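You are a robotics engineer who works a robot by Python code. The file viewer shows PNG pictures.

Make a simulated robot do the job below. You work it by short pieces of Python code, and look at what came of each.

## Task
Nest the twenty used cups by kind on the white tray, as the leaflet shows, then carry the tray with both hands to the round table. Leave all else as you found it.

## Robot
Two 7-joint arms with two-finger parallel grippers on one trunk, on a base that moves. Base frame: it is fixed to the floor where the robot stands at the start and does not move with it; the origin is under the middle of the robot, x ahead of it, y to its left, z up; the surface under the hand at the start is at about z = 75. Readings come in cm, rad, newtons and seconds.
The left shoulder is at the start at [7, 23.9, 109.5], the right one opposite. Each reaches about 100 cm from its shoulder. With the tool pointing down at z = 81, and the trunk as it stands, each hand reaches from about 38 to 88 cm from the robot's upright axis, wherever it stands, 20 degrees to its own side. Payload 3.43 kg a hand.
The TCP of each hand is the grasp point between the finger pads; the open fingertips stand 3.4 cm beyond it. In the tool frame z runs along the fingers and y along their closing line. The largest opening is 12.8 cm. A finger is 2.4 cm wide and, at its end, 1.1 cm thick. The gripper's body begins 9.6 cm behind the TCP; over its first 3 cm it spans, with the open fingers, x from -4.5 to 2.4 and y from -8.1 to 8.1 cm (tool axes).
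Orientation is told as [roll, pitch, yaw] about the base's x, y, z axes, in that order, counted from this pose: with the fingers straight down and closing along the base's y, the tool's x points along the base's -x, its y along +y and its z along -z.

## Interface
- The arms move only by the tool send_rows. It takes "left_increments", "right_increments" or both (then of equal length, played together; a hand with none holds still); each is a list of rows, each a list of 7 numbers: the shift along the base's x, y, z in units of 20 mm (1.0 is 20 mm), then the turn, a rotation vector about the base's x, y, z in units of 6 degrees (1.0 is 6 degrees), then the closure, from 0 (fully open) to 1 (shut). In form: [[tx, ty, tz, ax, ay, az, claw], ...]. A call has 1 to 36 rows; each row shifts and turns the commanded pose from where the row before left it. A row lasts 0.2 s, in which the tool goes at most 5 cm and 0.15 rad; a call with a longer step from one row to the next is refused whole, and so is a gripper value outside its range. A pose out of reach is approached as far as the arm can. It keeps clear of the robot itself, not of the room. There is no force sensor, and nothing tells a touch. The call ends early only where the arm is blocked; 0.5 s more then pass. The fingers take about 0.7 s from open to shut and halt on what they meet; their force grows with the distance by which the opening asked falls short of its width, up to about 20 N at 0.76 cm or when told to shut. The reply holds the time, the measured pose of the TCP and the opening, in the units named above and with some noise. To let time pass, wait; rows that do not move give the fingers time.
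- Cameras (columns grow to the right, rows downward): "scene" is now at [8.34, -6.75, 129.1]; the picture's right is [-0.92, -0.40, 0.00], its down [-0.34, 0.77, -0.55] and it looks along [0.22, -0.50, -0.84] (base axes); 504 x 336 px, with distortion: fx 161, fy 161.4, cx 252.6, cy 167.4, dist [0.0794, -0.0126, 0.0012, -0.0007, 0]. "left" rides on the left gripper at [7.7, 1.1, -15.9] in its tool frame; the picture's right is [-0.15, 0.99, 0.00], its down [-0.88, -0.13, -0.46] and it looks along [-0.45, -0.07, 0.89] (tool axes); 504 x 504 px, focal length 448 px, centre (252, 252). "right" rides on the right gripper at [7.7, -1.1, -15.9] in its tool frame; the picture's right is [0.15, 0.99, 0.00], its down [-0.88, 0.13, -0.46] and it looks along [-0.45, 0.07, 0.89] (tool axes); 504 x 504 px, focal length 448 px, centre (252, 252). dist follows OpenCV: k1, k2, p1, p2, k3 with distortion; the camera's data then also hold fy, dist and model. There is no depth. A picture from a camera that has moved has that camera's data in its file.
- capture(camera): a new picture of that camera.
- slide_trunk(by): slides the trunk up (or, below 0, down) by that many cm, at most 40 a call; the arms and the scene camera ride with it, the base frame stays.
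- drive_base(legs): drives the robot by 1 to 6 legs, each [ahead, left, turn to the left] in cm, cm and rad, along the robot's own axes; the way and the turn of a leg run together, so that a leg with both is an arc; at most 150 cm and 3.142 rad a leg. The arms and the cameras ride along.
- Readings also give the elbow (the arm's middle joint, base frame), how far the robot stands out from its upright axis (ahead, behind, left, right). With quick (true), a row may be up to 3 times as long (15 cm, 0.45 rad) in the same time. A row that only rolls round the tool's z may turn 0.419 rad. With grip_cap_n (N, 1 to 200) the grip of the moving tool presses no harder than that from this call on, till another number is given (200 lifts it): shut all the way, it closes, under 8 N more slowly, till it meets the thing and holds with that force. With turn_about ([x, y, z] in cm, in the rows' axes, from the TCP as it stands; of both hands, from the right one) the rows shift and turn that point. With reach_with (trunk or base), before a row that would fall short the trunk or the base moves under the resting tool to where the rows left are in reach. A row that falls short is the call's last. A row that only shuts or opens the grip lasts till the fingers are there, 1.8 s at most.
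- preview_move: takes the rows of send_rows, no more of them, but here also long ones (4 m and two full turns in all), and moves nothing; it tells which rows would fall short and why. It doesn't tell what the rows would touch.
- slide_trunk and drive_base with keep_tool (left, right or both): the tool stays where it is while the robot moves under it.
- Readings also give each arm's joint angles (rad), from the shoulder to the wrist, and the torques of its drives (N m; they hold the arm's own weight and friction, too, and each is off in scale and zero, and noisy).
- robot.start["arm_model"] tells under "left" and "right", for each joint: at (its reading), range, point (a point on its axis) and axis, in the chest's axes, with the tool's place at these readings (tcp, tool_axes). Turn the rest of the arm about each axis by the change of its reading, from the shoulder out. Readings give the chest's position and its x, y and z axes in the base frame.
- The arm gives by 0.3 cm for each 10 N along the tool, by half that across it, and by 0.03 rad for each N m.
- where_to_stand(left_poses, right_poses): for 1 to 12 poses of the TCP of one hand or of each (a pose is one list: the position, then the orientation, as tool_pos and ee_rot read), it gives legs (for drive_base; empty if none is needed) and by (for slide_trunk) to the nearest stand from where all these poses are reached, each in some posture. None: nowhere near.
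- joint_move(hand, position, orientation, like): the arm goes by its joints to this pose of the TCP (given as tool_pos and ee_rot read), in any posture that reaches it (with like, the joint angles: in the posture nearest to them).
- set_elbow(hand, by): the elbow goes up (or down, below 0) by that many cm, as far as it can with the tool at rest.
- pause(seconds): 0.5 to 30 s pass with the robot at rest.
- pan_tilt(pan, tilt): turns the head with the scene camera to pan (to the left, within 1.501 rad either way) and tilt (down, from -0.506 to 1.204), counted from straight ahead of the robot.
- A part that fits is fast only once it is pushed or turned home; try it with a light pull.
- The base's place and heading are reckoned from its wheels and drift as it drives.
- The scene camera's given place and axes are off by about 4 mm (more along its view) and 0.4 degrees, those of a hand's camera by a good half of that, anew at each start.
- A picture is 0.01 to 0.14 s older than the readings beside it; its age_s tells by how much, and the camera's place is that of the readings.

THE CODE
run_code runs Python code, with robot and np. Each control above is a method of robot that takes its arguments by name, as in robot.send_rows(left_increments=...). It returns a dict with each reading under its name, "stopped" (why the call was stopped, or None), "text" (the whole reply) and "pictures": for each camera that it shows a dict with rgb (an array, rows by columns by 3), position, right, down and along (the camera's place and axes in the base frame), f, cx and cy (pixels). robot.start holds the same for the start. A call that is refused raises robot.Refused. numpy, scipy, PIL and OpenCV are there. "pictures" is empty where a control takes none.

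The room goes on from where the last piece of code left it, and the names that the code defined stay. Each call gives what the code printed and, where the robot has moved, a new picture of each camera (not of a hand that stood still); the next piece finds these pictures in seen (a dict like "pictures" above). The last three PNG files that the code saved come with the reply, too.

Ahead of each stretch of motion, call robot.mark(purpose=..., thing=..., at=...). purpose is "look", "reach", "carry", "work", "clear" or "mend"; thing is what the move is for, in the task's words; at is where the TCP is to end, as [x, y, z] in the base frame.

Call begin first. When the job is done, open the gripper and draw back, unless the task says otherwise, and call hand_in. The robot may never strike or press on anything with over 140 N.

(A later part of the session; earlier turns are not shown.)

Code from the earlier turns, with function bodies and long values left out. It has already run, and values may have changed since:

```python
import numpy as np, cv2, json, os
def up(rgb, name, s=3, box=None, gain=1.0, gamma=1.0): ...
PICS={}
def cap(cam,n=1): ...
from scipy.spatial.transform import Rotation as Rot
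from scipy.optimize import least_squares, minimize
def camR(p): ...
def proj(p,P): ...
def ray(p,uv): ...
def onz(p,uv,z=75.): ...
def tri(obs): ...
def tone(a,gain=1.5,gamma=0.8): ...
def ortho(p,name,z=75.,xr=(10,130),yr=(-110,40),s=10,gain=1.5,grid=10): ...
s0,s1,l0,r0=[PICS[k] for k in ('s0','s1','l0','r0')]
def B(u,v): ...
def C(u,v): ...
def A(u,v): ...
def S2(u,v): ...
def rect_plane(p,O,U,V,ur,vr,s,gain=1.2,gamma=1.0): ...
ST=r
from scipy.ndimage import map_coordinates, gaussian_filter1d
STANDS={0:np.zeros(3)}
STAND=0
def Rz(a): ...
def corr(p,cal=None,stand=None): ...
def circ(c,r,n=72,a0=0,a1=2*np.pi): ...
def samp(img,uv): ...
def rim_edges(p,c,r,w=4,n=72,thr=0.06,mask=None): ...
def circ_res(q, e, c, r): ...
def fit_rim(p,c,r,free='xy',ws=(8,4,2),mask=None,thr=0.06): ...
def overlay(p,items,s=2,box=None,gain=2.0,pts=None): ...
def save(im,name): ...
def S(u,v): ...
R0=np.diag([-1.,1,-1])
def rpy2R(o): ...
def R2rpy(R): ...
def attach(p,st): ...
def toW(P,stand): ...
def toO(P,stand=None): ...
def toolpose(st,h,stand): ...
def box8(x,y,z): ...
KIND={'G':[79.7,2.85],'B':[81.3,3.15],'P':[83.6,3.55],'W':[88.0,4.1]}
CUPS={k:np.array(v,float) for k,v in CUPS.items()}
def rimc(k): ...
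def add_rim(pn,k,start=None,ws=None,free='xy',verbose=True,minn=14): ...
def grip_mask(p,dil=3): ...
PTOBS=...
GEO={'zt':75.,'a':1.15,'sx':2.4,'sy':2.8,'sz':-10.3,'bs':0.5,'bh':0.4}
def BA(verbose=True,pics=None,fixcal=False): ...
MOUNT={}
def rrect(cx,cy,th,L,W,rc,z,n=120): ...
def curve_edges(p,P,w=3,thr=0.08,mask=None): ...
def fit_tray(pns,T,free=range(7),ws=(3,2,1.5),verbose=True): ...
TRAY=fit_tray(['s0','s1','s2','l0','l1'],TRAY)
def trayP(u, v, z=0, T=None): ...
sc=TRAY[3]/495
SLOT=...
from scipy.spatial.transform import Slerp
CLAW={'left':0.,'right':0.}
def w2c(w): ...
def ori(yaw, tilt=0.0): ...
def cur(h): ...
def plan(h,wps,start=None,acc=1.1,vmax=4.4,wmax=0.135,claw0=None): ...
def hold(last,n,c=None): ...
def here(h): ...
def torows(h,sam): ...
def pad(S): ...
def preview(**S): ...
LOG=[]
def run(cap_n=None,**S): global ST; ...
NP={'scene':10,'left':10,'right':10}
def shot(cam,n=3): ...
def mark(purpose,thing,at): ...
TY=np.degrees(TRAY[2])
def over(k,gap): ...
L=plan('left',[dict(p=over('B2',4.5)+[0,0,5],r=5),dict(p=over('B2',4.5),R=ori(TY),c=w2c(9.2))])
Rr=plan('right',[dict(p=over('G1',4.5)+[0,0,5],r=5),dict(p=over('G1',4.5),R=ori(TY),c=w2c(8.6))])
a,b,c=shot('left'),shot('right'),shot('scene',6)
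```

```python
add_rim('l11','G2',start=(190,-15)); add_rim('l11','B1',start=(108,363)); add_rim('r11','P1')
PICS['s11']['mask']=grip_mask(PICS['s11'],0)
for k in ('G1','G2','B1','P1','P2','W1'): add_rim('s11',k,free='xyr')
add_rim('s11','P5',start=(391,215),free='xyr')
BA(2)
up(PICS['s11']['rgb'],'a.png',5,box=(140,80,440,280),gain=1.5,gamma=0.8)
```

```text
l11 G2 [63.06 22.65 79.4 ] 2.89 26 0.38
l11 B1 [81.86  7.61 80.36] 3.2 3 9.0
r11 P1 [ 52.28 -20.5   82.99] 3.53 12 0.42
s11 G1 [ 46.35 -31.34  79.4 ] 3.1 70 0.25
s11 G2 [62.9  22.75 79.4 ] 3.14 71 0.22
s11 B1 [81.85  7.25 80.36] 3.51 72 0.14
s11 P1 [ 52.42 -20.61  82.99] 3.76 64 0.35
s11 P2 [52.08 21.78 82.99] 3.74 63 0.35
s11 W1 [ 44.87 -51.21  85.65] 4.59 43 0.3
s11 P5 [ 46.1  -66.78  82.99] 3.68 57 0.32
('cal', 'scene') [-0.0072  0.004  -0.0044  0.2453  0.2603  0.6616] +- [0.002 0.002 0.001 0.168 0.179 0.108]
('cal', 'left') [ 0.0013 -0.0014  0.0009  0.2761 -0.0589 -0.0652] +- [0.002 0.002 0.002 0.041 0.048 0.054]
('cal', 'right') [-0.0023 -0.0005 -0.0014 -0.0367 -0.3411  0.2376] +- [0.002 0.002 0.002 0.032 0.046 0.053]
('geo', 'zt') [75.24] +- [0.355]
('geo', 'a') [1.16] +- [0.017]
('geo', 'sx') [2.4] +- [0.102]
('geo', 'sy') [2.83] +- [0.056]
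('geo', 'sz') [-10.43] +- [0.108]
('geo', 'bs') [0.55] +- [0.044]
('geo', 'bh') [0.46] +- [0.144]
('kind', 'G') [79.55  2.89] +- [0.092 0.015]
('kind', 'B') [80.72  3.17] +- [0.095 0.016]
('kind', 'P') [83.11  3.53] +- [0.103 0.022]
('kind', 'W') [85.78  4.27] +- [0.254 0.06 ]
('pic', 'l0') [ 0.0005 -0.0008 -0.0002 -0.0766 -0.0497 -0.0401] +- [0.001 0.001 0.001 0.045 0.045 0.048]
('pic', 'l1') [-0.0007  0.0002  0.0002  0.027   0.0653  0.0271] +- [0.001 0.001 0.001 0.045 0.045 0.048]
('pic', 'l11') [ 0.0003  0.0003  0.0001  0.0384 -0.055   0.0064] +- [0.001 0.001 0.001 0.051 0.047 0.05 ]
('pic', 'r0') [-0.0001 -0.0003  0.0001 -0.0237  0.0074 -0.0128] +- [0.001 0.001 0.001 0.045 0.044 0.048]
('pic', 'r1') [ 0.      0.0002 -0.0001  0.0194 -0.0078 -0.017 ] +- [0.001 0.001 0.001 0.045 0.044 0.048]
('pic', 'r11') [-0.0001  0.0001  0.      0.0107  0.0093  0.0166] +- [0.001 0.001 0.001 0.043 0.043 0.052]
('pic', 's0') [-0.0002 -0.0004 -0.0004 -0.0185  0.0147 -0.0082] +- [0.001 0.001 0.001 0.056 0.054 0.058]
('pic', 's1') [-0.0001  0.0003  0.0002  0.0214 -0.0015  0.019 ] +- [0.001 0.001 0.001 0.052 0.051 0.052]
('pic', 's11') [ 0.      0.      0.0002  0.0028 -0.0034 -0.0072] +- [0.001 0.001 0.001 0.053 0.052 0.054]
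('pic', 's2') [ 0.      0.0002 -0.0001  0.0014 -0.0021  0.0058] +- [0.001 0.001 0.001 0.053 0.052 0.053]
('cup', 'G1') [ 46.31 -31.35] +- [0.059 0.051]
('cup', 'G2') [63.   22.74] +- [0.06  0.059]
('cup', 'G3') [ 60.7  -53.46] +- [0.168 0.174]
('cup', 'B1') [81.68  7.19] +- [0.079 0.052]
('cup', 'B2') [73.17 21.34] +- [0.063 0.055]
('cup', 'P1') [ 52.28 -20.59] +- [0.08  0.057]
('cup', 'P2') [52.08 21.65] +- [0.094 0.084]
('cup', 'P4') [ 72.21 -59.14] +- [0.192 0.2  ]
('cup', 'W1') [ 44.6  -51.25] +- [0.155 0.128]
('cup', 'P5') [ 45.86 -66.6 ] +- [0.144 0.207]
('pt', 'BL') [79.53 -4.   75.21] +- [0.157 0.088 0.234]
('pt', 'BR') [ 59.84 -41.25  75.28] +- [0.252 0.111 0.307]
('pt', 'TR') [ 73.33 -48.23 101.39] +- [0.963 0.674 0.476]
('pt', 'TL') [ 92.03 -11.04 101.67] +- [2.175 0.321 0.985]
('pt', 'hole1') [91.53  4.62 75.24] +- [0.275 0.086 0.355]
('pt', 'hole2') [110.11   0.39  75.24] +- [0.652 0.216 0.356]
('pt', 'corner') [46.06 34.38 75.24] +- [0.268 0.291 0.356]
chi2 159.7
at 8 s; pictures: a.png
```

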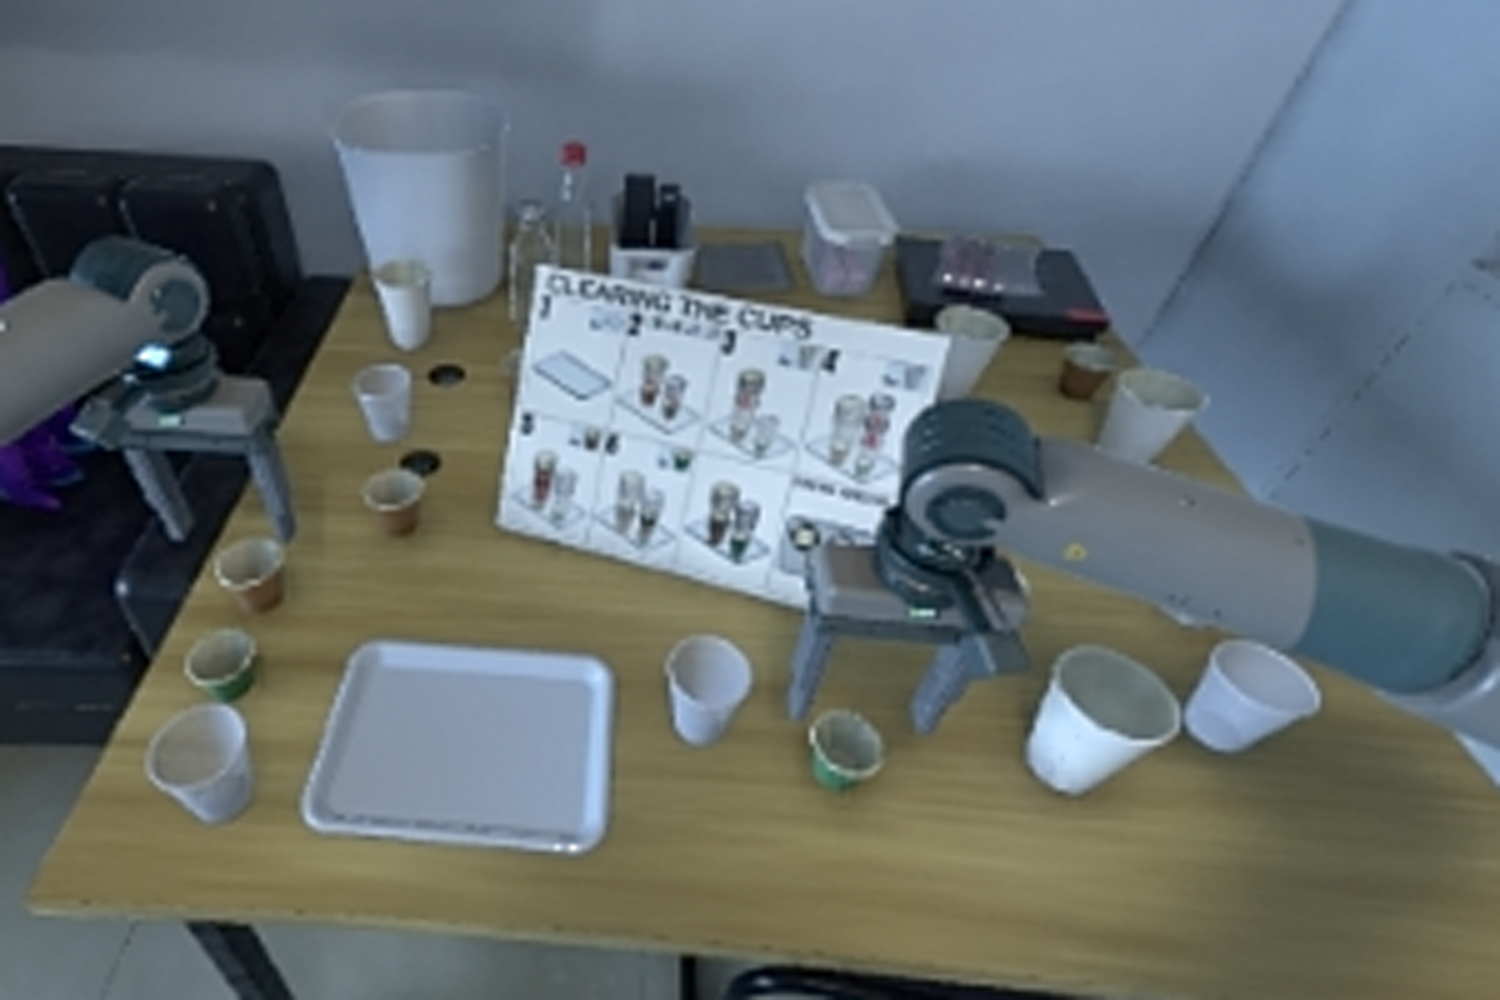

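```python
def relpic(pn):
    # the same picture, its camera placed from the tool reading (so that reading errors cancel in relative moves)
    p=dict(PICS[pn]); h=p['cam']; t,R=toolpose(p['st'],h,0)
    p['position']=t+R@MOUNT[h][0]; p['right'],p['down'],p['along']=MOUNT[h][1]@R.T; return p
for h,ns in(('left',('l0','l1','l11')),('right',('r0','r1','r11'))):
    print(h,np.mean([(PICS[n]['position']-toolpose(PICS[n]['st'],h,0)[0])@toolpose(PICS[n]['st'],h,0)[1] for n in ns],0),MOUNT[h][0])
def locate(pn,k,free='xyz',ws=(8,4,2.5,2),c0=None):
    p=relpic(pn); c,r=rimc(k)
    if c0 is not None: c=c0
    c2,r2,e,sd=fit_rim(p,c,r+0.02,free=free,ws=ws,mask=grip_mask(p,3))
    print('locate',pn,k,np.round(c2,2),'d',np.round(c2-c,2),len(e),round(sd,2)); return c2
DIA={k:2*v[1] for k,v in KIND.items()}
def grasp_tcp(c,R,depth): return np.asarray(c)-R[:,2]*(3.4-depth)
cB=locate('l11','B2'); cG=locate('r11','G1')
L=plan('left',[dict(p=grasp_tcp(cB,ori(TY),1.5),R=ori(TY),v=2.2)])
Rr=plan('right',[dict(p=grasp_tcp(cG,ori(TY),1.5),R=ori(TY),v=2.2)])
S_=pad(dict(left=L,right=Rr))
L=S_['left']+hold(L[-1],1)+hold(L[-1],1,w2c(DIA['B']-1.0)); Rr=S_['right']+hold(Rr[-1],1)+hold(Rr[-1],1,w2c(DIA['G']-1.0))
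mark('reach','the first brown cup and the first green cup',L[-1][0])
run(cap_n=4,left=L,right=Rr)
a,b=shot('left'),shot('right')
locate(a,'B2');locate(b,'G1')
save(np.hstack([overlay(relpic(n),[circ(c,r)],s=2,box=(60,0,440,380)) for n,c,r in ((a,cB,KIND['B'][1]),(b,cG,KIND['G'][1]))]),'a.png')
```

```text
left [  7.52501384   1.08055177 -15.92885072] [  7.51689618   1.13179769 -15.89772326]
right [  7.60878414  -1.01914118 -15.90676251] [  7.56281613  -0.94903463 -15.86840418]
locate l11 B2 [73.27 21.4  80.72] d [ 0.1   0.06 -0.  ] 72 0.17
locate r11 G1 [ 46.43 -31.24  79.48] d [ 0.12  0.1  -0.07] 72 0.17
left t 13.6 pos [73.13 21.32 82.81] err [-0.14 -0.08  0.19] [ 0.005 -0.     0.002] w 5.54 q [ 1.16  0.44 -1.24  1.15  1.17 -1.55  0.42] elb [ 44.  39. 109.]
right t 13.6 pos [ 46.3  -31.41  81.3 ] err [-0.13 -0.17 -0.08] [-0.001 -0.001  0.   ] w 5.0 q [ 0.74  0.99 -1.06  2.13 -2.05  1.6  -1.9 ] elb [ 25. -58. 105.]
locate l12 B2 [73.22 21.18 80.48] d [ 0.05 -0.16 -0.24] 25 0.51
locate r12 G1 [ 46.34 -31.38  79.39] d [ 0.04 -0.03 -0.15] 22 0.42
at 14 s; pictures: scene, right, left, a.png
```

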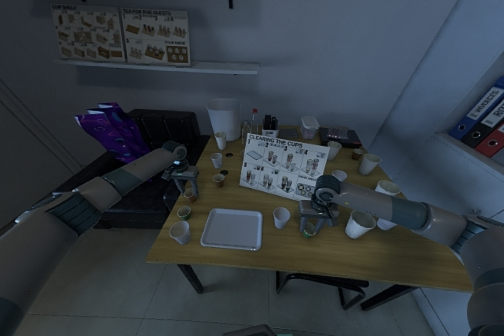

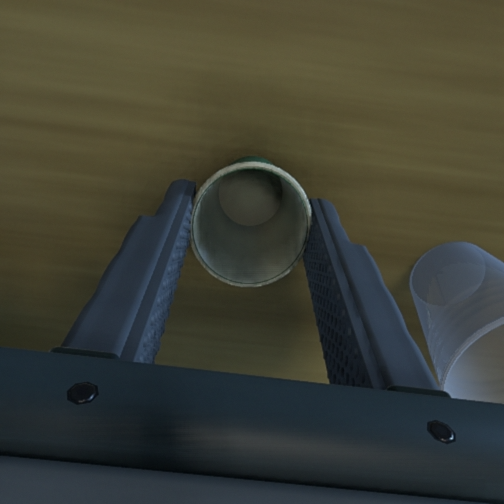

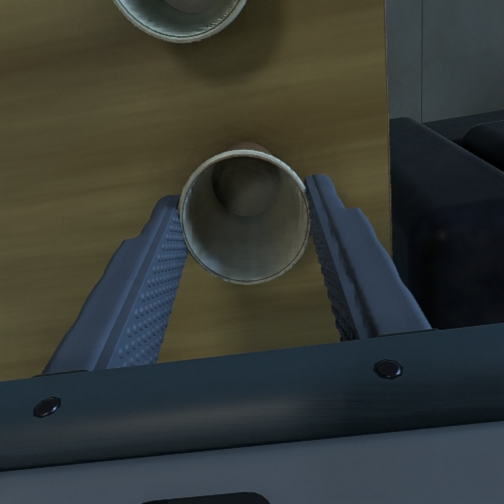

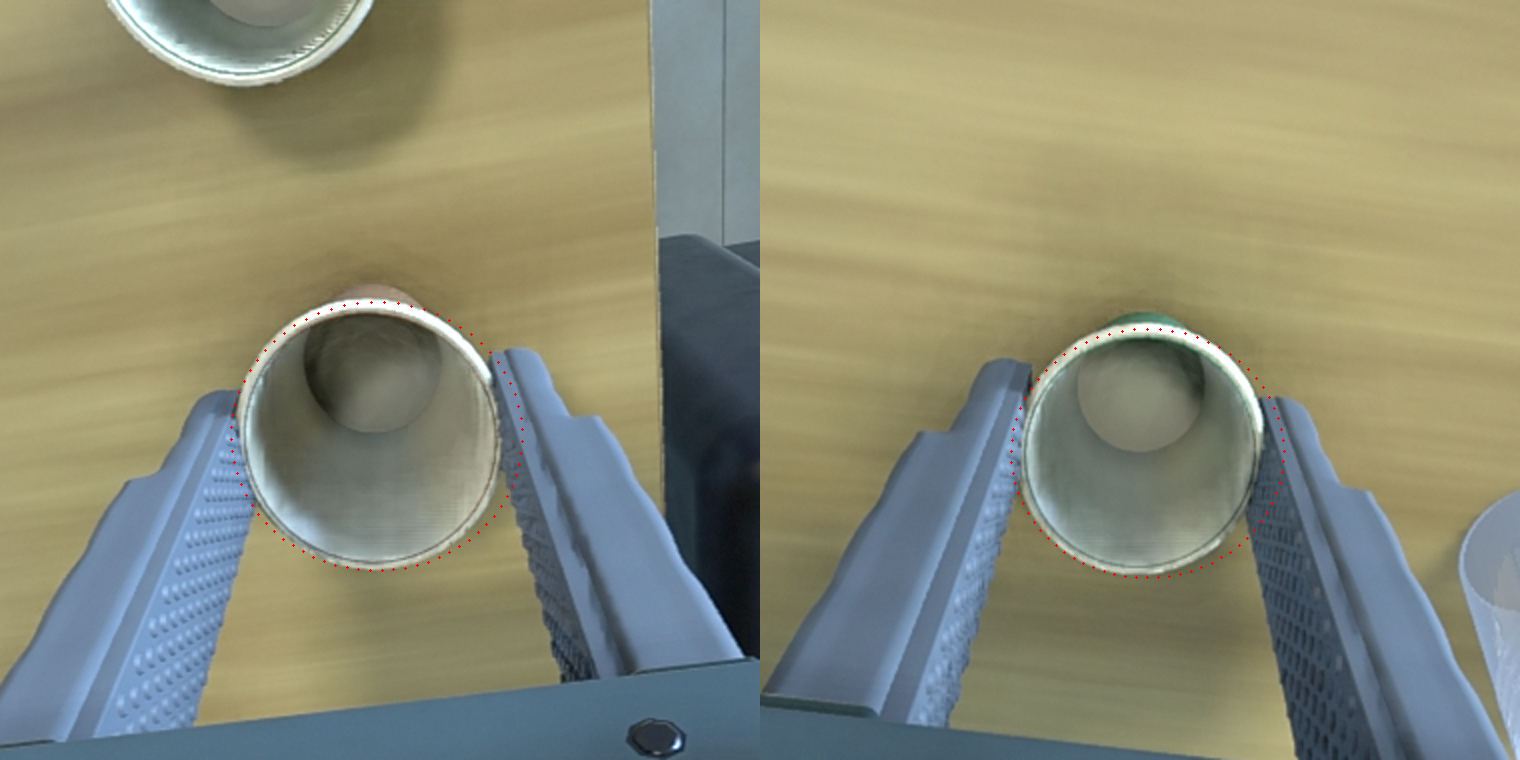

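```python
def toolpic(pn):
    p=dict(PICS[pn]); h=p['cam']; p['position'],(p['right'],p['down'],p['along'])=MOUNT[h]; p['stand']=0; return p
def oval(c,r,e,tilt=0.,n=72):
    a=np.linspace(0,2*np.pi,n,endpoint=False)
    P=np.stack([(r+e)*np.cos(a),(r-e)*np.sin(a),0*a],-1)
    return P@Rot.from_rotvec([0,np.radians(tilt),0]).as_matrix().T+c
def held(pn,kind,depth=1.5,tilt=0.,x0=0.):
    p=toolpic(pn); q=corr(p); r=KIND[kind][1]+0.02; x=np.array([x0,0,3.4-depth,0.15])
    for w in (12,6,3,2.5):
        i,e,nn=curve_edges(p,oval(x[:3],r,x[3],tilt),w,thr=0.04)
        ok=np.abs(np.sin(i/72*2*np.pi))<0.93; i,e,nn=i[ok],e[ok],nn[ok]
        s=least_squares(lambda x:np.r_[((proj(q,oval(x[:3],r,x[3],tilt)[i])-e)*nn).sum(1),(x[3]-0.15)*2,x[1]*2],x,loss='cauchy',f_scale=max(.6,w/5)); x=s.x
    print('held',pn,kind,np.round(x,2),'depth',round(3.4-x[2],2),len(e),round(np.median(np.abs(s.fun)),2)); return x
hB=held('l12','B'); hG=held('r12','G')
TRAY=fit_tray(['s0','s1','s2','s11','l0','l1','l11'],TRAY)
sc=TRAY[3]/495
SLOT={k:trayP((u-332.5)*sc,(387-v)*sc)[:2] for k,(u,v) in {'W':(198,328),'P':(393,322),'B':(289,468),'G':(478,462)}.items()}
TY=np.degrees(TRAY[2]); print(SLOT)
GZ={'right':cur('right')[0][2],'left':cur('left')[0][2]}
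p0=cur('right')[0]; Rg=ori(TY)
tg=np.r_[SLOT['G']-(Rg@np.r_[hG[0],0,0])[:2],p0[2]+3.2]
# the way passes in front of the plastic cup, with the green cup's foot above that cup's rim
Rr=plan('right',[dict(p=p0+[0,0,10],r=6),dict(p=np.r_[tg[:2],p0[2]+10],r=6),dict(p=tg,R=Rg)])
print(np.round([s[0] for s in Rr],1))
mark('carry','the first green cup to the white tray',tg)
run(cap_n=2.5,right=Rr)
b=shot('right'); hG2=held(b,'G')
save(overlay(PICS[b],[rrect(*TRAY),circ(np.r_[SLOT['G'],75.5],2.0)],s=2),'a.png')
```

```text
held l12 B [-0.37 -0.08  2.87  0.14] depth 0.53 53 0.21
held r12 G [-0.37  0.07  2.66  0.15] depth 0.74 54 0.1
[53.37  0.71 -0.24 25.48 18.02  2.59 76.35] deg -13.62 [120, 120, 120, 120, 12, 13, 9] 0.1
{'W': array([57.95193147,  6.72752906]), 'P': array([55.88879539, -3.10009339]), 'B': array([49.84554199,  3.87195852]), 'G': array([47.85512244, -5.65551298])}
[[ 46.3 -31.4  81.8]
 [ 46.3 -31.4  83.4]
 [ 46.3 -31.4  86.1]
 [ 46.3 -30.5  89.1]
 [ 46.4 -28.4  90.8]
 [ 46.6 -24.9  91.3]
 [ 46.8 -20.6  91.3]
 [ 47.  -16.3  91.3]
 [ 47.2 -12.1  91.3]
 [ 47.4  -8.6  90.8]
 [ 47.5  -6.5  89.1]
 [ 47.5  -5.6  86.6]
 [ 47.5  -5.6  85. ]
 [ 47.5  -5.6  84.5]]
right t 17.3 pos [47.73 -5.38 84.45] err [ 0.24  0.19 -0.05] [-0.002 -0.003  0.001] w 4.94 q [ 1.15  0.44 -1.49  2.02 -1.97  1.64 -1.35] elb [ 43. -39. 107.]
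held r13 G [-0.75  0.13  3.81  0.21] depth -0.41 47 0.18
at 17 s; pictures: scene, right, a.png
```

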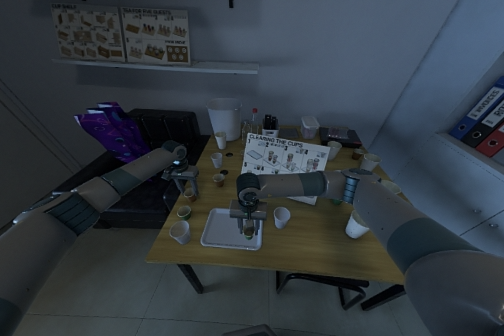

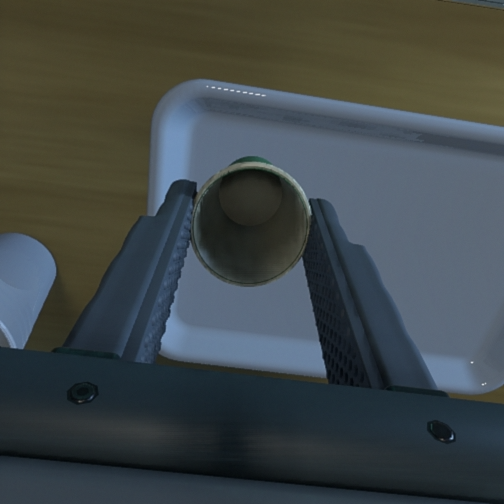

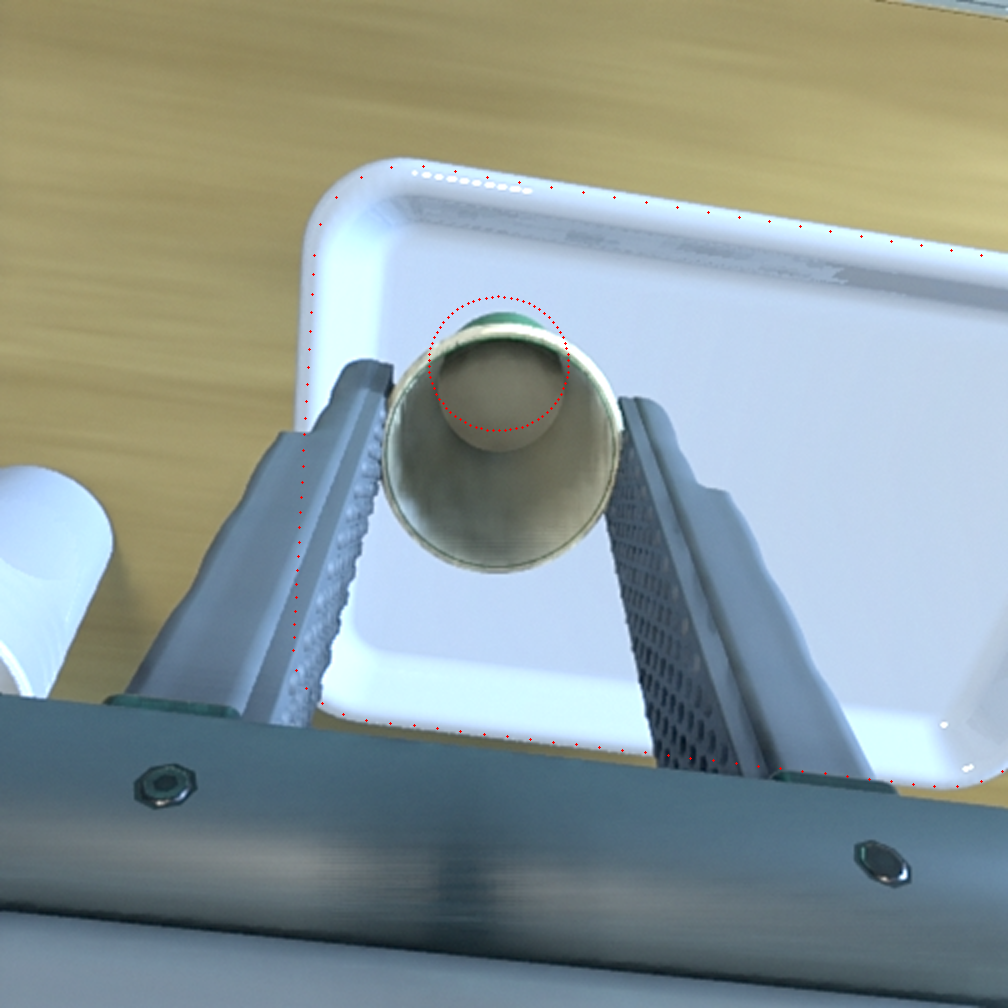

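```python
TRAY=fit_tray(['s0','s1','s2','s11','l0','l1','l11','r13'],TRAY)
sc=TRAY[3]/495
SLOT={k:trayP((u-332.5)*sc,(387-v)*sc)[:2] for k,(u,v) in {'W':(198,328),'P':(393,322),'B':(289,468),'G':(478,462)}.items()}
TY=np.degrees(TRAY[2]); print(SLOT)
FLOOR=0.4
def gap(Sd):
    Sd=pad(Sd); return min(np.linalg.norm((a[0]-b[0])[:2]) for a,b in zip(Sd['left'],Sd['right']))
pl=np.r_[SLOT['G'],GZ['right']+FLOOR]
R1=plan('right',[dict(p=pl,R=ori(TY),v=1.0)]); R1=R1+hold(R1[-1],1)+hold(R1[-1],1,w2c(DIA['G']+1.2))
mark('carry','the first green cup to the white tray',pl)
run(right=R1)
b=shot('right'); add_=locate(b,'G1',c0=np.r_[SLOT['G'],KIND['G'][0]+0.3])
up(PICS[b]['rgb'],'a.png',2,gain=1.8)
```

```text
[53.29  0.69 -0.24 25.46 18.17  2.73 76.46] deg -13.65 [120, 120, 120, 120, 11, 13, 9, 53] 0.2
{'W': array([57.87009981,  6.70146557]), 'P': array([55.80292015, -3.1193491 ]), 'B': array([49.76689503,  3.85187709]), 'G': array([47.77254975, -5.66899972])}
right t 18.8 pos [47.72 -5.67 81.58] err [-0.05 -0.   -0.12] [-0.002 -0.001  0.001] w 6.94 q [ 1.11  0.44 -1.52  2.   -2.01  1.61 -1.37] elb [ 43. -39. 106.]
locate r14 G1 [48.1  -5.65 78.49] d [ 0.33  0.02 -1.35] 35 0.45
at 19 s; pictures: scene, right, a.png
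```

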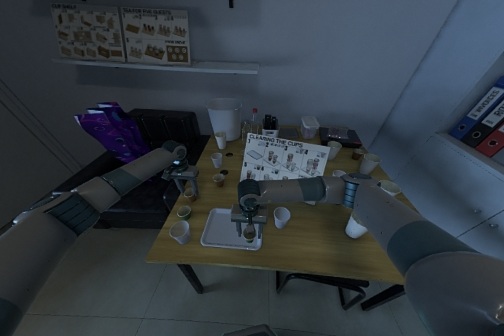

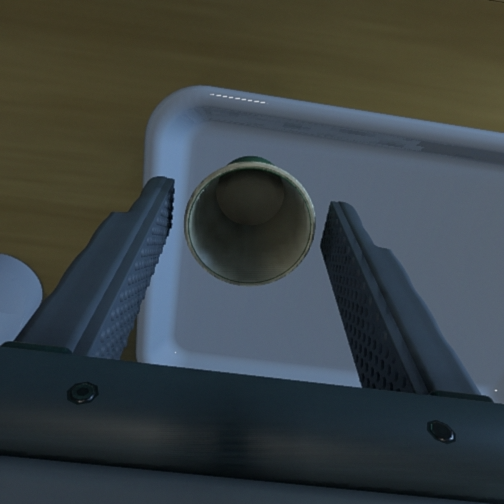

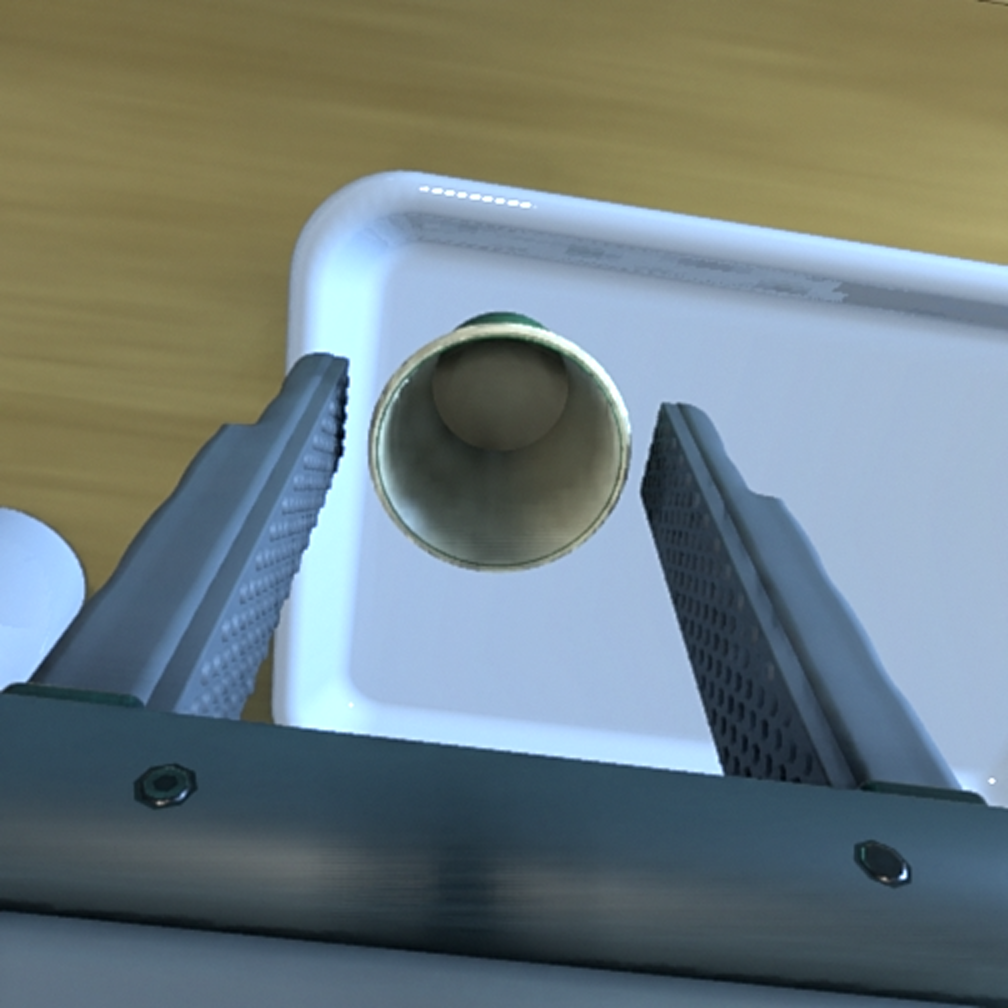

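```python
FLOOR=0.33
CHAN=['blue']
def feat(p):
    a=p['rgb'].astype(float)
    if CHAN[0]=='blue': return np.log(a[...,2]+8)
    if CHAN[0]=='warm': return 1.5*(np.log(a[...,0]+a[...,1]+16)-np.log(2*a[...,2]+16))
    if CHAN[0]=='dark': return -np.log(a[...,2]+8)
def rim_edges(p,c,r,w=4,n=72,thr=0.06,mask=None):
    q=corr(p); uv=proj(q,circ(c,r,n)); 
    t=np.roll(uv,-1,0)-np.roll(uv,1,0); nn=np.stack([t[:,1],-t[:,0]],-1); nn/=np.linalg.norm(nn,axis=1,keepdims=True)+1e-9
    cen=uv.mean(0); nn*=np.sign(((uv-cen)*nn).sum(1))[:,None]
    img=feat(p)
    ss=np.arange(-w-2,w+2.01,0.25); pts=uv[:,None]+ss[None,:,None]*nn[:,None]
    pr=samp(img,pts); g=-gaussian_filter1d(pr,2.5,axis=1,order=1)*4
    g[:,np.abs(ss)>w]=-1
    i=g.argmax(1); s=ss[i]; gm=g[np.arange(n),i]
    e=uv+s[:,None]*nn; H,W=img.shape
    ok=(gm>thr)&(np.abs(s)<w-0.1)&(e[:,0]>1)&(e[:,0]<W-1)&(e[:,1]>1)&(e[:,1]<H-1)
    if mask is not None: ok&=samp(mask.astype(float),e)<0.01
    return e[ok]
CHAN[0]='warm'; cc=locate('r14','G1',c0=np.r_[SLOT['G'],KIND['G'][0]+0.3],ws=(4,3,2)); CHAN[0]='blue'
STACK={'G':dict(xy=cc[:2].copy(),z=KIND['G'][0]+FLOOR,n=1)}
p0=cur('right')[0]
Rr=plan('right',[dict(p=np.r_[p0[:2],94],r=7,c=CLAW['right']),dict(p=over('W1',4.5),R=ori(TY),c=w2c(11.2))])
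p1=cur('left')[0]; hv=np.r_[SLOT['B'],GZ['left']+3.2]
L=plan('left',[dict(p=p1+[0,0,9.5],r=6),dict(p=np.r_[hv[:2],p1[2]+9.5],r=6),dict(p=hv,R=ori(TY))])
L=hold(here('left'),2)+L
print(gap(dict(left=L,right=Rr)),len(L),len(Rr))
mark('carry','the first brown cup to the white tray (right hand on to a white cup)',hv)
run(left=L,right=Rr)
a,b,c=shot('left'),shot('right'),shot('scene',4)
cW=locate(b,'W1'); add_rim(b,'W1',free='xyz')
save(overlay(PICS[a],[rrect(*TRAY),circ(np.r_[SLOT['B'],75.5],2.0),circ(np.r_[STACK['G']['xy'],STACK['G']['z']],KIND['G'][1])],s=2),'a.png')
save(overlay(relpic(b),[circ(cW,KIND['W'][1])],s=2),'b.png')
```

```text
locate r14 G1 [47.92 -5.66 79.28] d [ 0.15  0.01 -0.57] 43 0.52
37.09880860620729 17 18
left t 23.9 pos [49.84  3.66 85.96] err [ 0.07 -0.19 -0.05] [-0.003  0.002 -0.006] w 5.44 q [ 1.13  0.39 -1.42  1.95  1.18 -1.69  1.26] elb [ 44.  37. 107.]
right t 23.9 pos [ 44.6  -51.39  93.7 ] err [-0.   -0.14  0.02] [0.006 0.004 0.001] w 11.18 q [ 1.13  1.47 -1.27  2.03 -1.66  1.47 -2.35] elb [ 14. -66. 121.]
locate r15 W1 [ 44.6  -51.13  85.73] d [-0.01  0.12 -0.05] 72 0.17
r15 W1 [ 44.44 -51.27  85.96] 4.27 72 0.17
at 24 s; pictures: scene, right, left, a.png, b.png
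```

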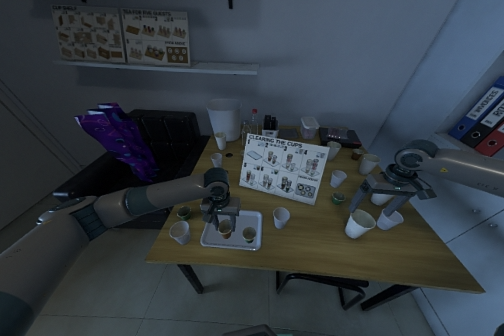

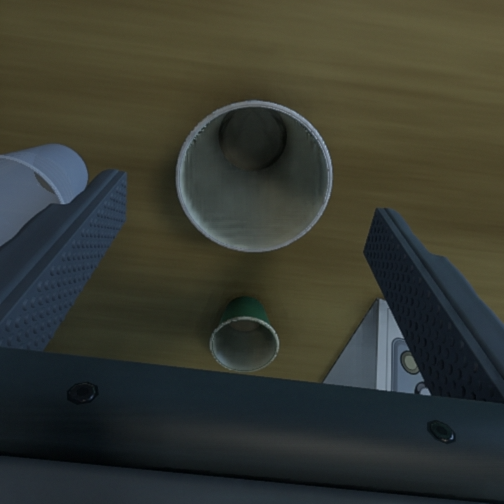

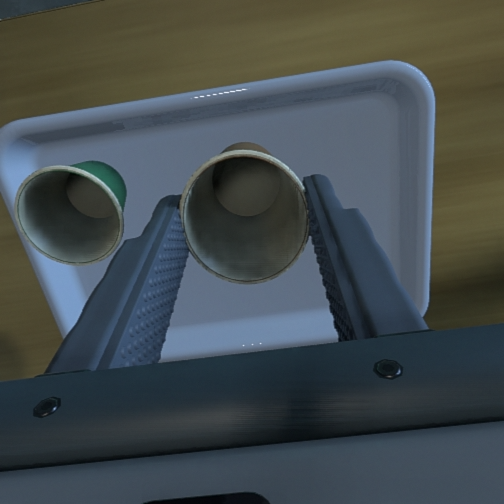

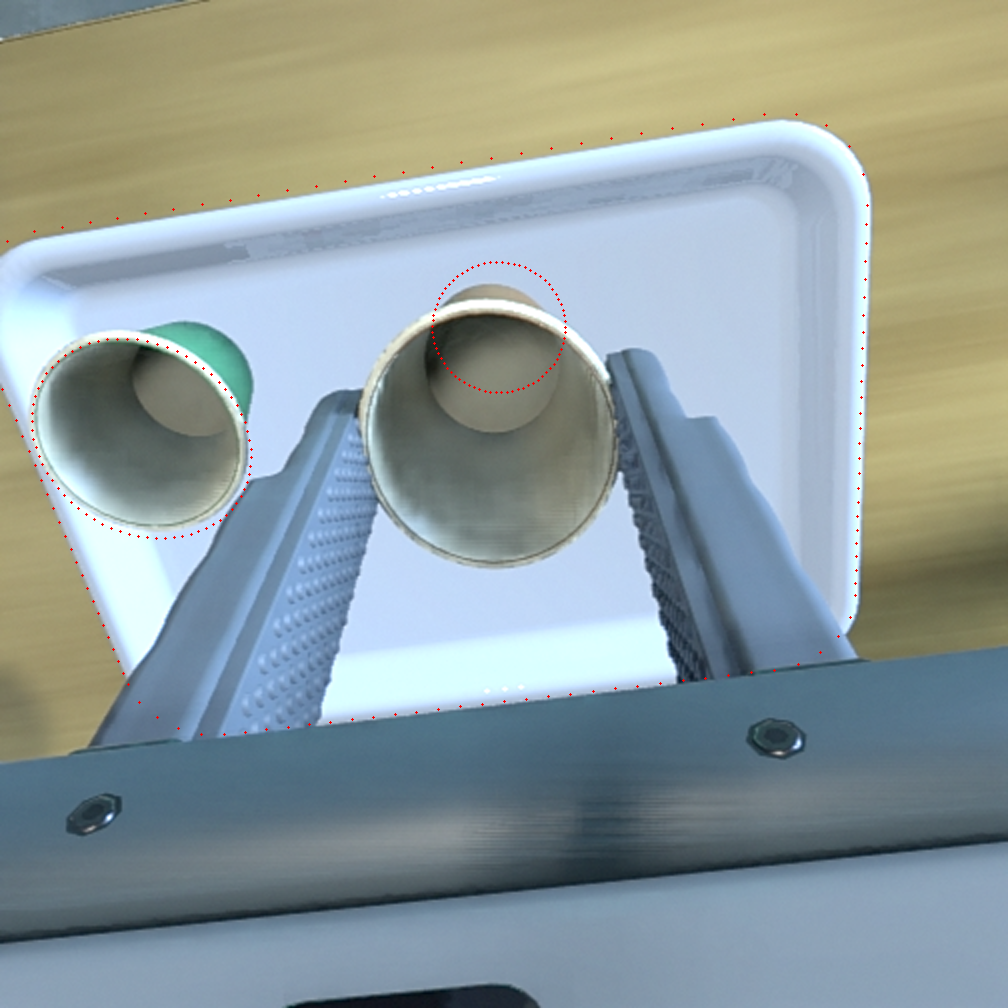

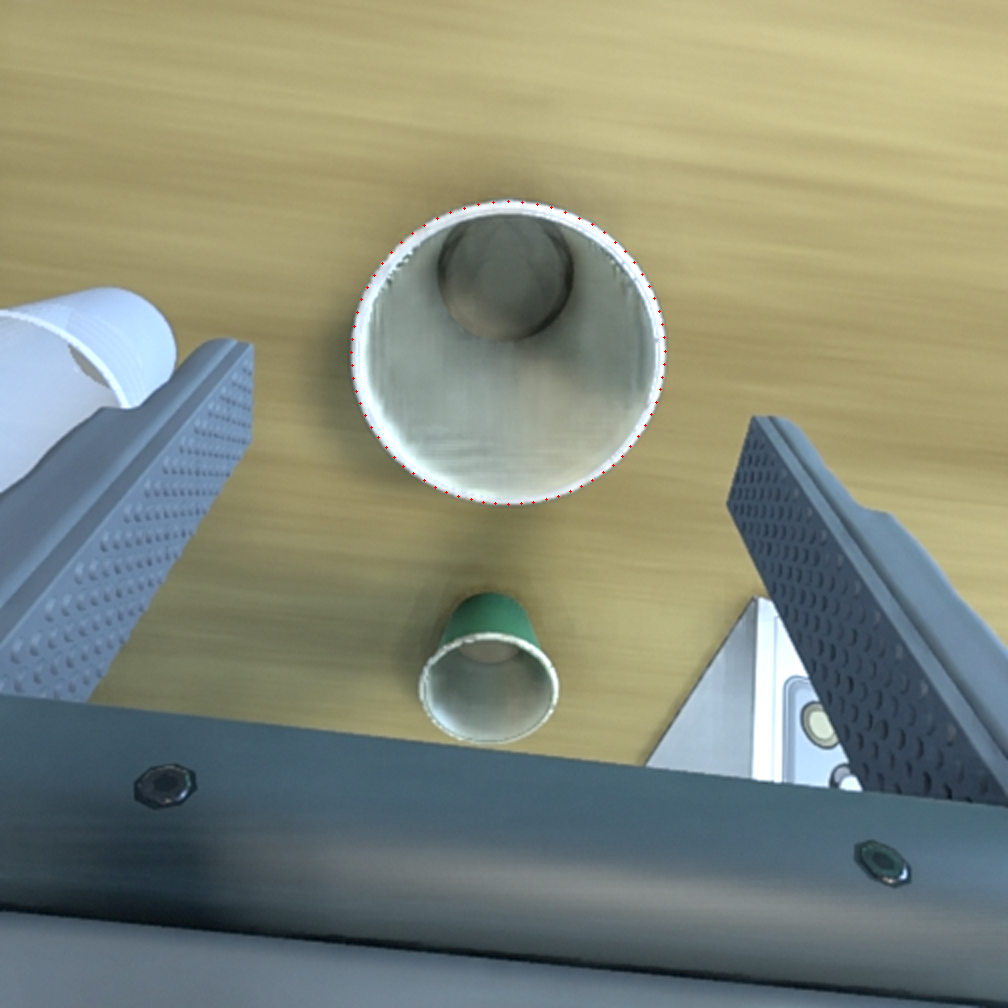

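```python
STACK['G']['xy']=np.array([47.75,-5.67])
add_rim('r15','G3',start=(245,344))
PTOBS.append(('r15','BR',(381,298.5),1.0))
BA(False)
print({k:np.round(v,2) for k,v in KIND.items()},GEO['zt'])
DIA={k:2*v[1] for k,v in KIND.items()}
cW=locate('r15','W1')
pl=np.r_[SLOT['B'],GZ['left']+FLOOR]
L=plan('left',[dict(p=pl,R=ori(TY),v=1.0)])
Rr=plan('right',[dict(p=grasp_tcp(cW,ori(TY),1.5),R=ori(TY),v=2.2)])
S_=pad(dict(left=L,right=Rr))
L=S_['left']+hold(L[-1],1)+hold(L[-1],1,w2c(DIA['B']+1.2)); Rr=S_['right']+hold(Rr[-1],1)+hold(Rr[-1],1,w2c(DIA['W']-0.8))
mark('carry','the first brown cup onto the white tray (right hand grips a white cup)',pl)
run(cap_n=2,left=L,right=Rr)
GZ['right']=cur('right')[0][2]
a,b=shot('left'),shot('right')
save(np.hstack([overlay(relpic(n),[circ(c,r)],s=2,box=(60,0,440,380)) for n,c,r in ((a,np.r_[SLOT['B'],KIND['B'][0]+FLOOR],KIND['B'][1]),(b,cW,KIND['W'][1]))]),'a.png')
```

```text
r15 G3 [ 60.56 -53.43  79.55] 2.89 55 0.29
{'G': array([79.55,  2.89]), 'B': array([80.72,  3.17]), 'P': array([83.11,  3.53]), 'W': array([85.76,  4.28])} 75.23575681800469
locate r15 W1 [ 44.62 -51.13  85.66] d [ 0.06  0.13 -0.1 ] 72 0.16
left t 27.7 pos [49.73  3.91 83.15] err [-0.04  0.06  0.01] [-0.001  0.005  0.004] w 7.55 q [ 1.11  0.39 -1.46  1.92  1.15 -1.65  1.25] elb [ 44.  38. 106.]
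right t 27.7 pos [ 44.57 -51.16  87.71] err [-0.05 -0.03  0.15] [ 0.002 -0.     0.003] w 7.93 q [ 1.04  1.44 -1.32  2.   -1.75  1.34 -2.33] elb [ 15. -66. 119.]
at 28 s; pictures: scene, right, left, a.png
```

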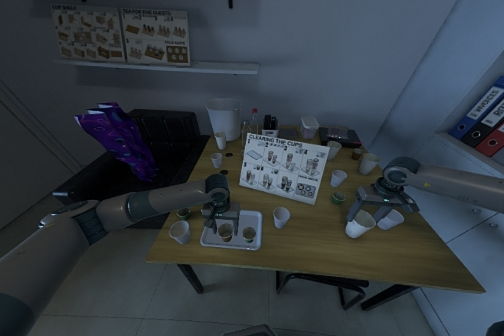

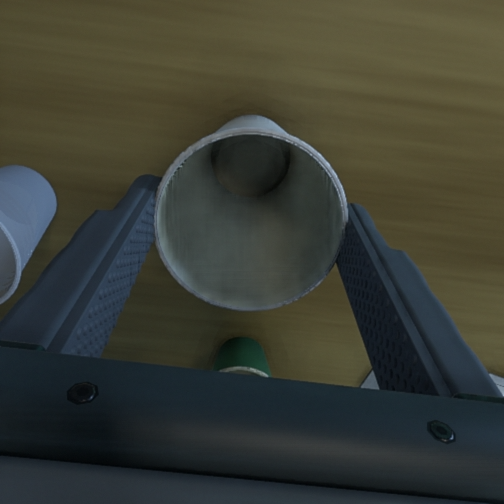

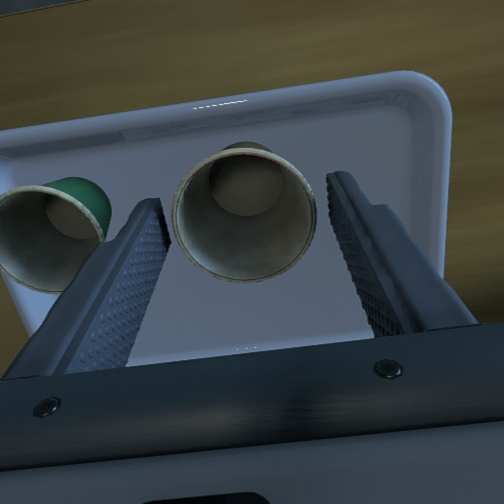

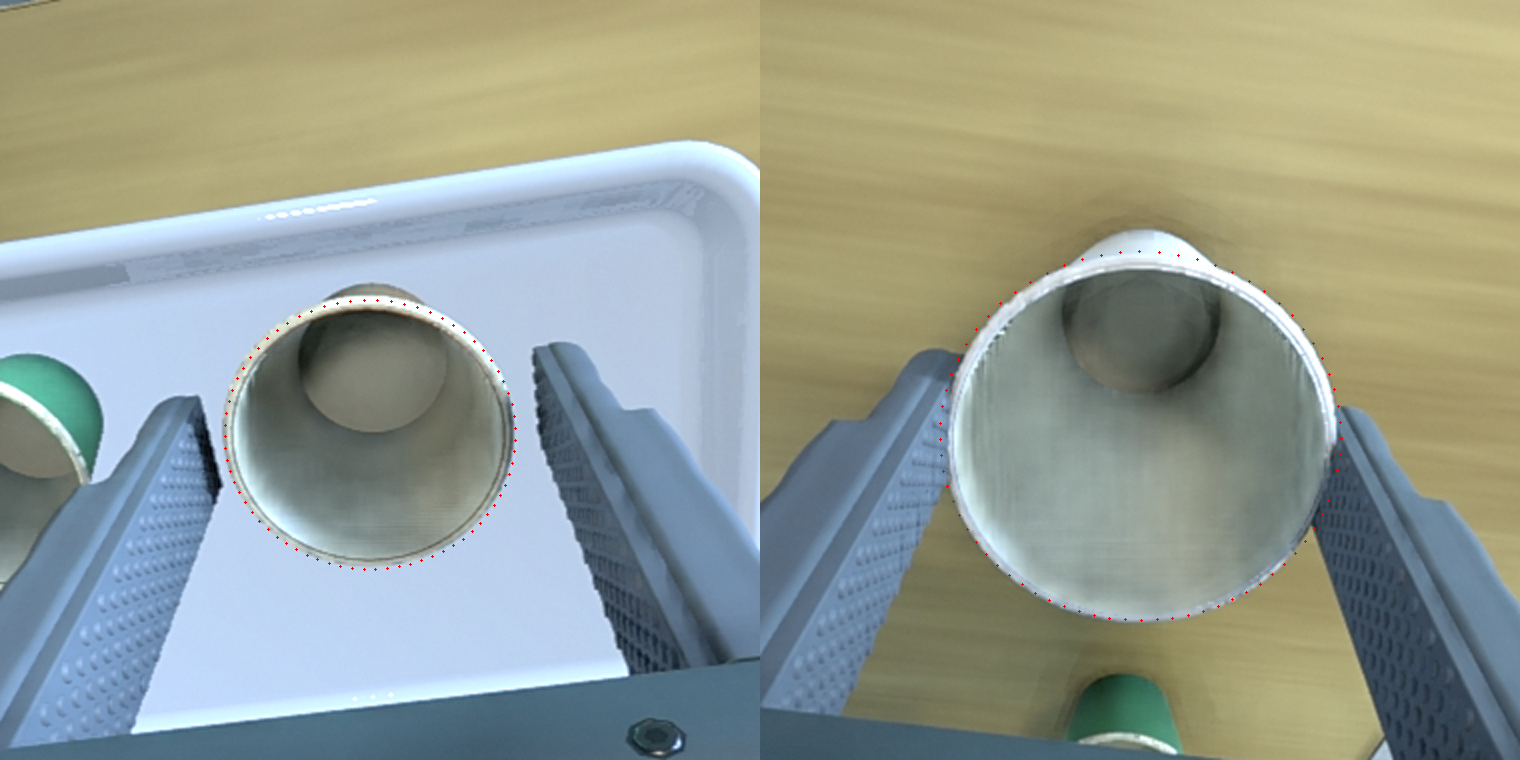

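```python
STACK['B']=dict(xy=np.array([49.72,3.88]),z=KIND['B'][0]+FLOOR,n=1)
p0=cur('left')[0]
L=plan('left',[dict(p=np.r_[p0[:2],91.5],r=6,c=CLAW['left']),dict(p=over('P2',4.5),R=ori(TY),c=w2c(9.8))])
mark('reach','the first plastic cup',L[-1][0])
run(left=L)
a=shot('left'); cP=locate(a,'P2'); add_rim(a,'P2',free='xyz'); add_rim(a,'G2')
save(overlay(relpic(a),[circ(cP,KIND['P'][1])],s=2),'a.png')
```

```text
left t 30.4 pos [52.09 21.74 91.03] err [0.01 0.08 0.02] [ 0.004 -0.002  0.002] w 9.73 q [ 1.19  0.79 -1.32  2.06  1.32 -1.67  0.99] elb [ 38.  52. 113.]
locate l15 P2 [52.17 21.82 83.1 ] d [ 0.09  0.16 -0.  ] 69 0.19
l15 P2 [52.16 21.71 83.25] 3.53 69 0.19
l15 G2 [63.05 22.81 79.55] 2.89 72 0.23
at 30 s; pictures: scene, left, a.png
```

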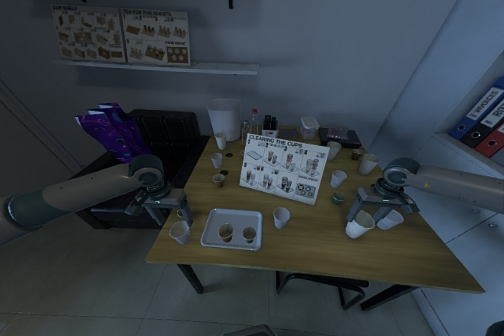

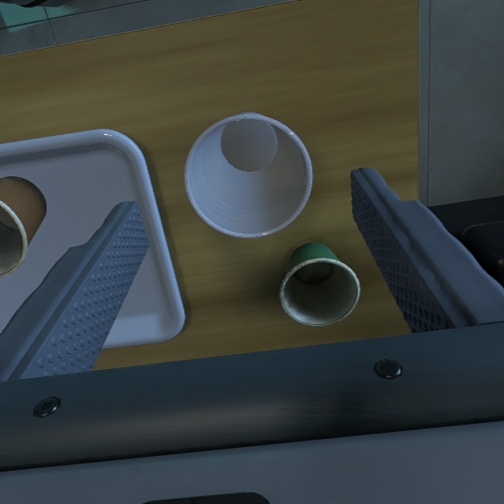

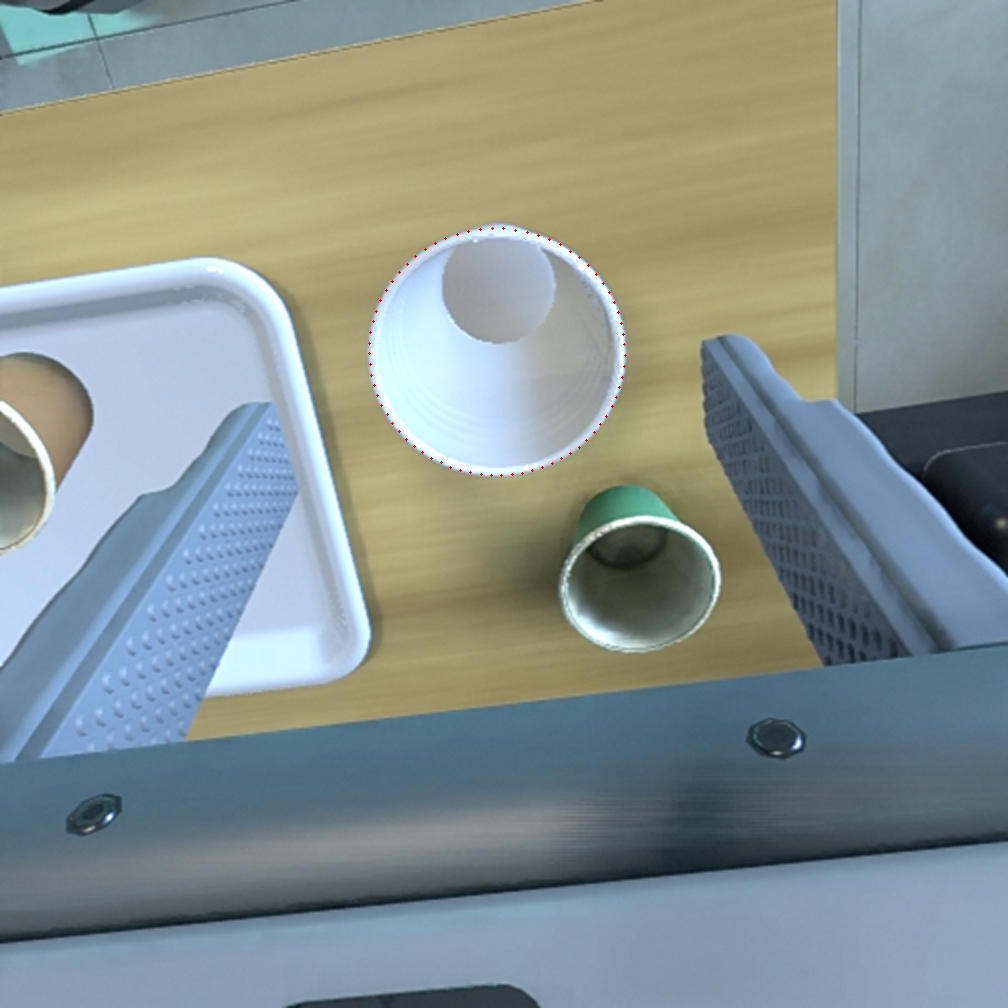

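```python
L=plan('left',[dict(p=grasp_tcp(cP,ori(TY),1.5),R=ori(TY),v=2.2)])
L=L+hold(L[-1],1)+hold(L[-1],1,w2c(DIA['P']-0.8))
mark('reach','the first plastic cup',L[-1][0])
run(cap_n=2,left=L)
GZ['left']=cur('left')[0][2]
a=shot('left')
save(overlay(relpic(a),[circ(cP,KIND['P'][1])],s=2,box=(60,0,440,380)),'a.png')
```

```text
left t 34.0 pos [52.25 21.86 84.92] err [ 0.08  0.04 -0.08] [ 0.002  0.003 -0.005] w 6.72 q [ 1.1   0.78 -1.36  2.    1.21 -1.59  0.94] elb [ 36.  52. 110.]
at 34 s; pictures: scene, left, a.png
```

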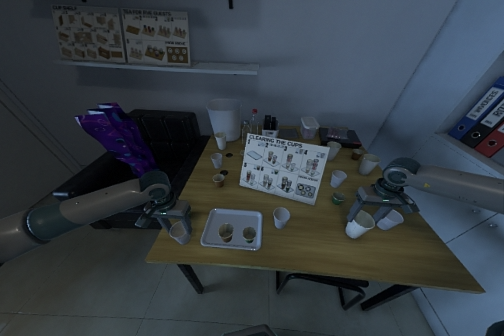

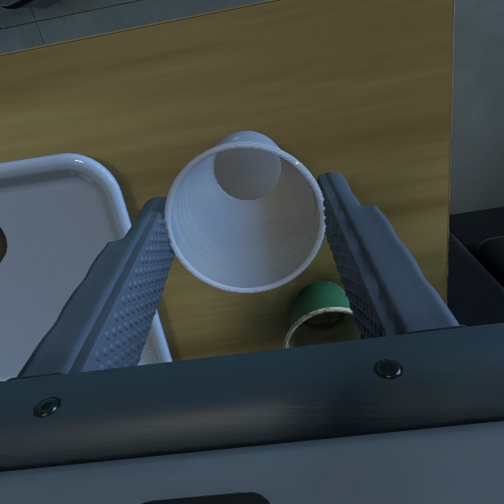

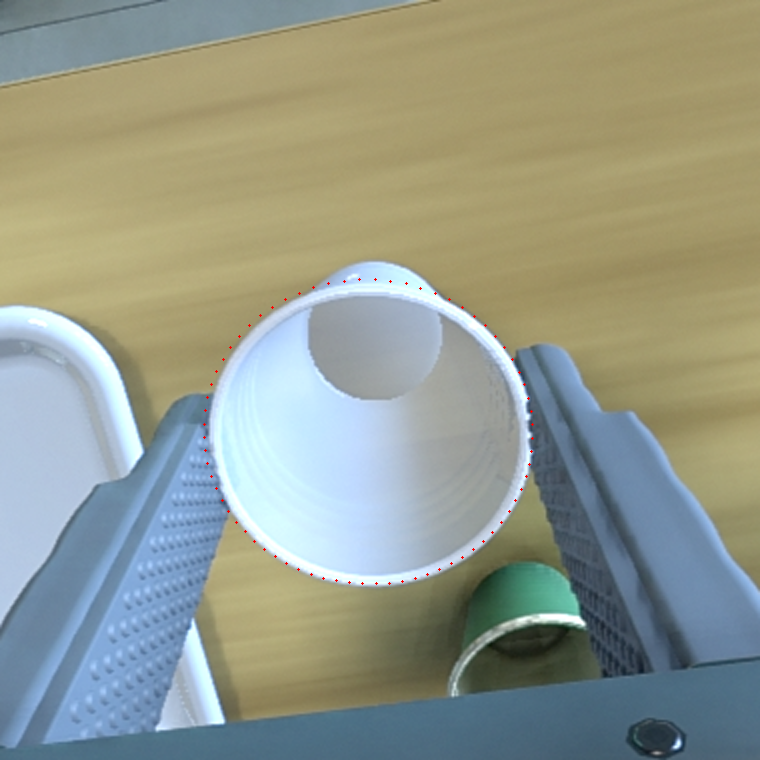

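```python
p1=cur('left')[0]; hv=np.r_[SLOT['P'],GZ['left']+3.0]
L=plan('left',[dict(p=p1+[0,0,8.5],r=6),dict(p=np.r_[hv[:2],p1[2]+8.5],r=4),dict(p=hv,R=ori(TY))])
mark('carry','the first plastic cup to the white tray',hv)
run(left=L)
a=shot('left')
save(np.hstack([overlay(PICS[n],[rrect(*TRAY)],s=2,box=(60,0,440,380)) for n in ('l16',a)]),'a.png')
```

```text
left t 37.3 pos [55.73 -3.35 88.08] err [-0.07 -0.23  0.16] [-0.006 -0.002 -0.004] w 6.69 q [ 1.22  0.21 -1.41  1.67  1.23 -1.68  1.17] elb [ 47.  30. 109.]
at 37 s; pictures: scene, left, a.png
```

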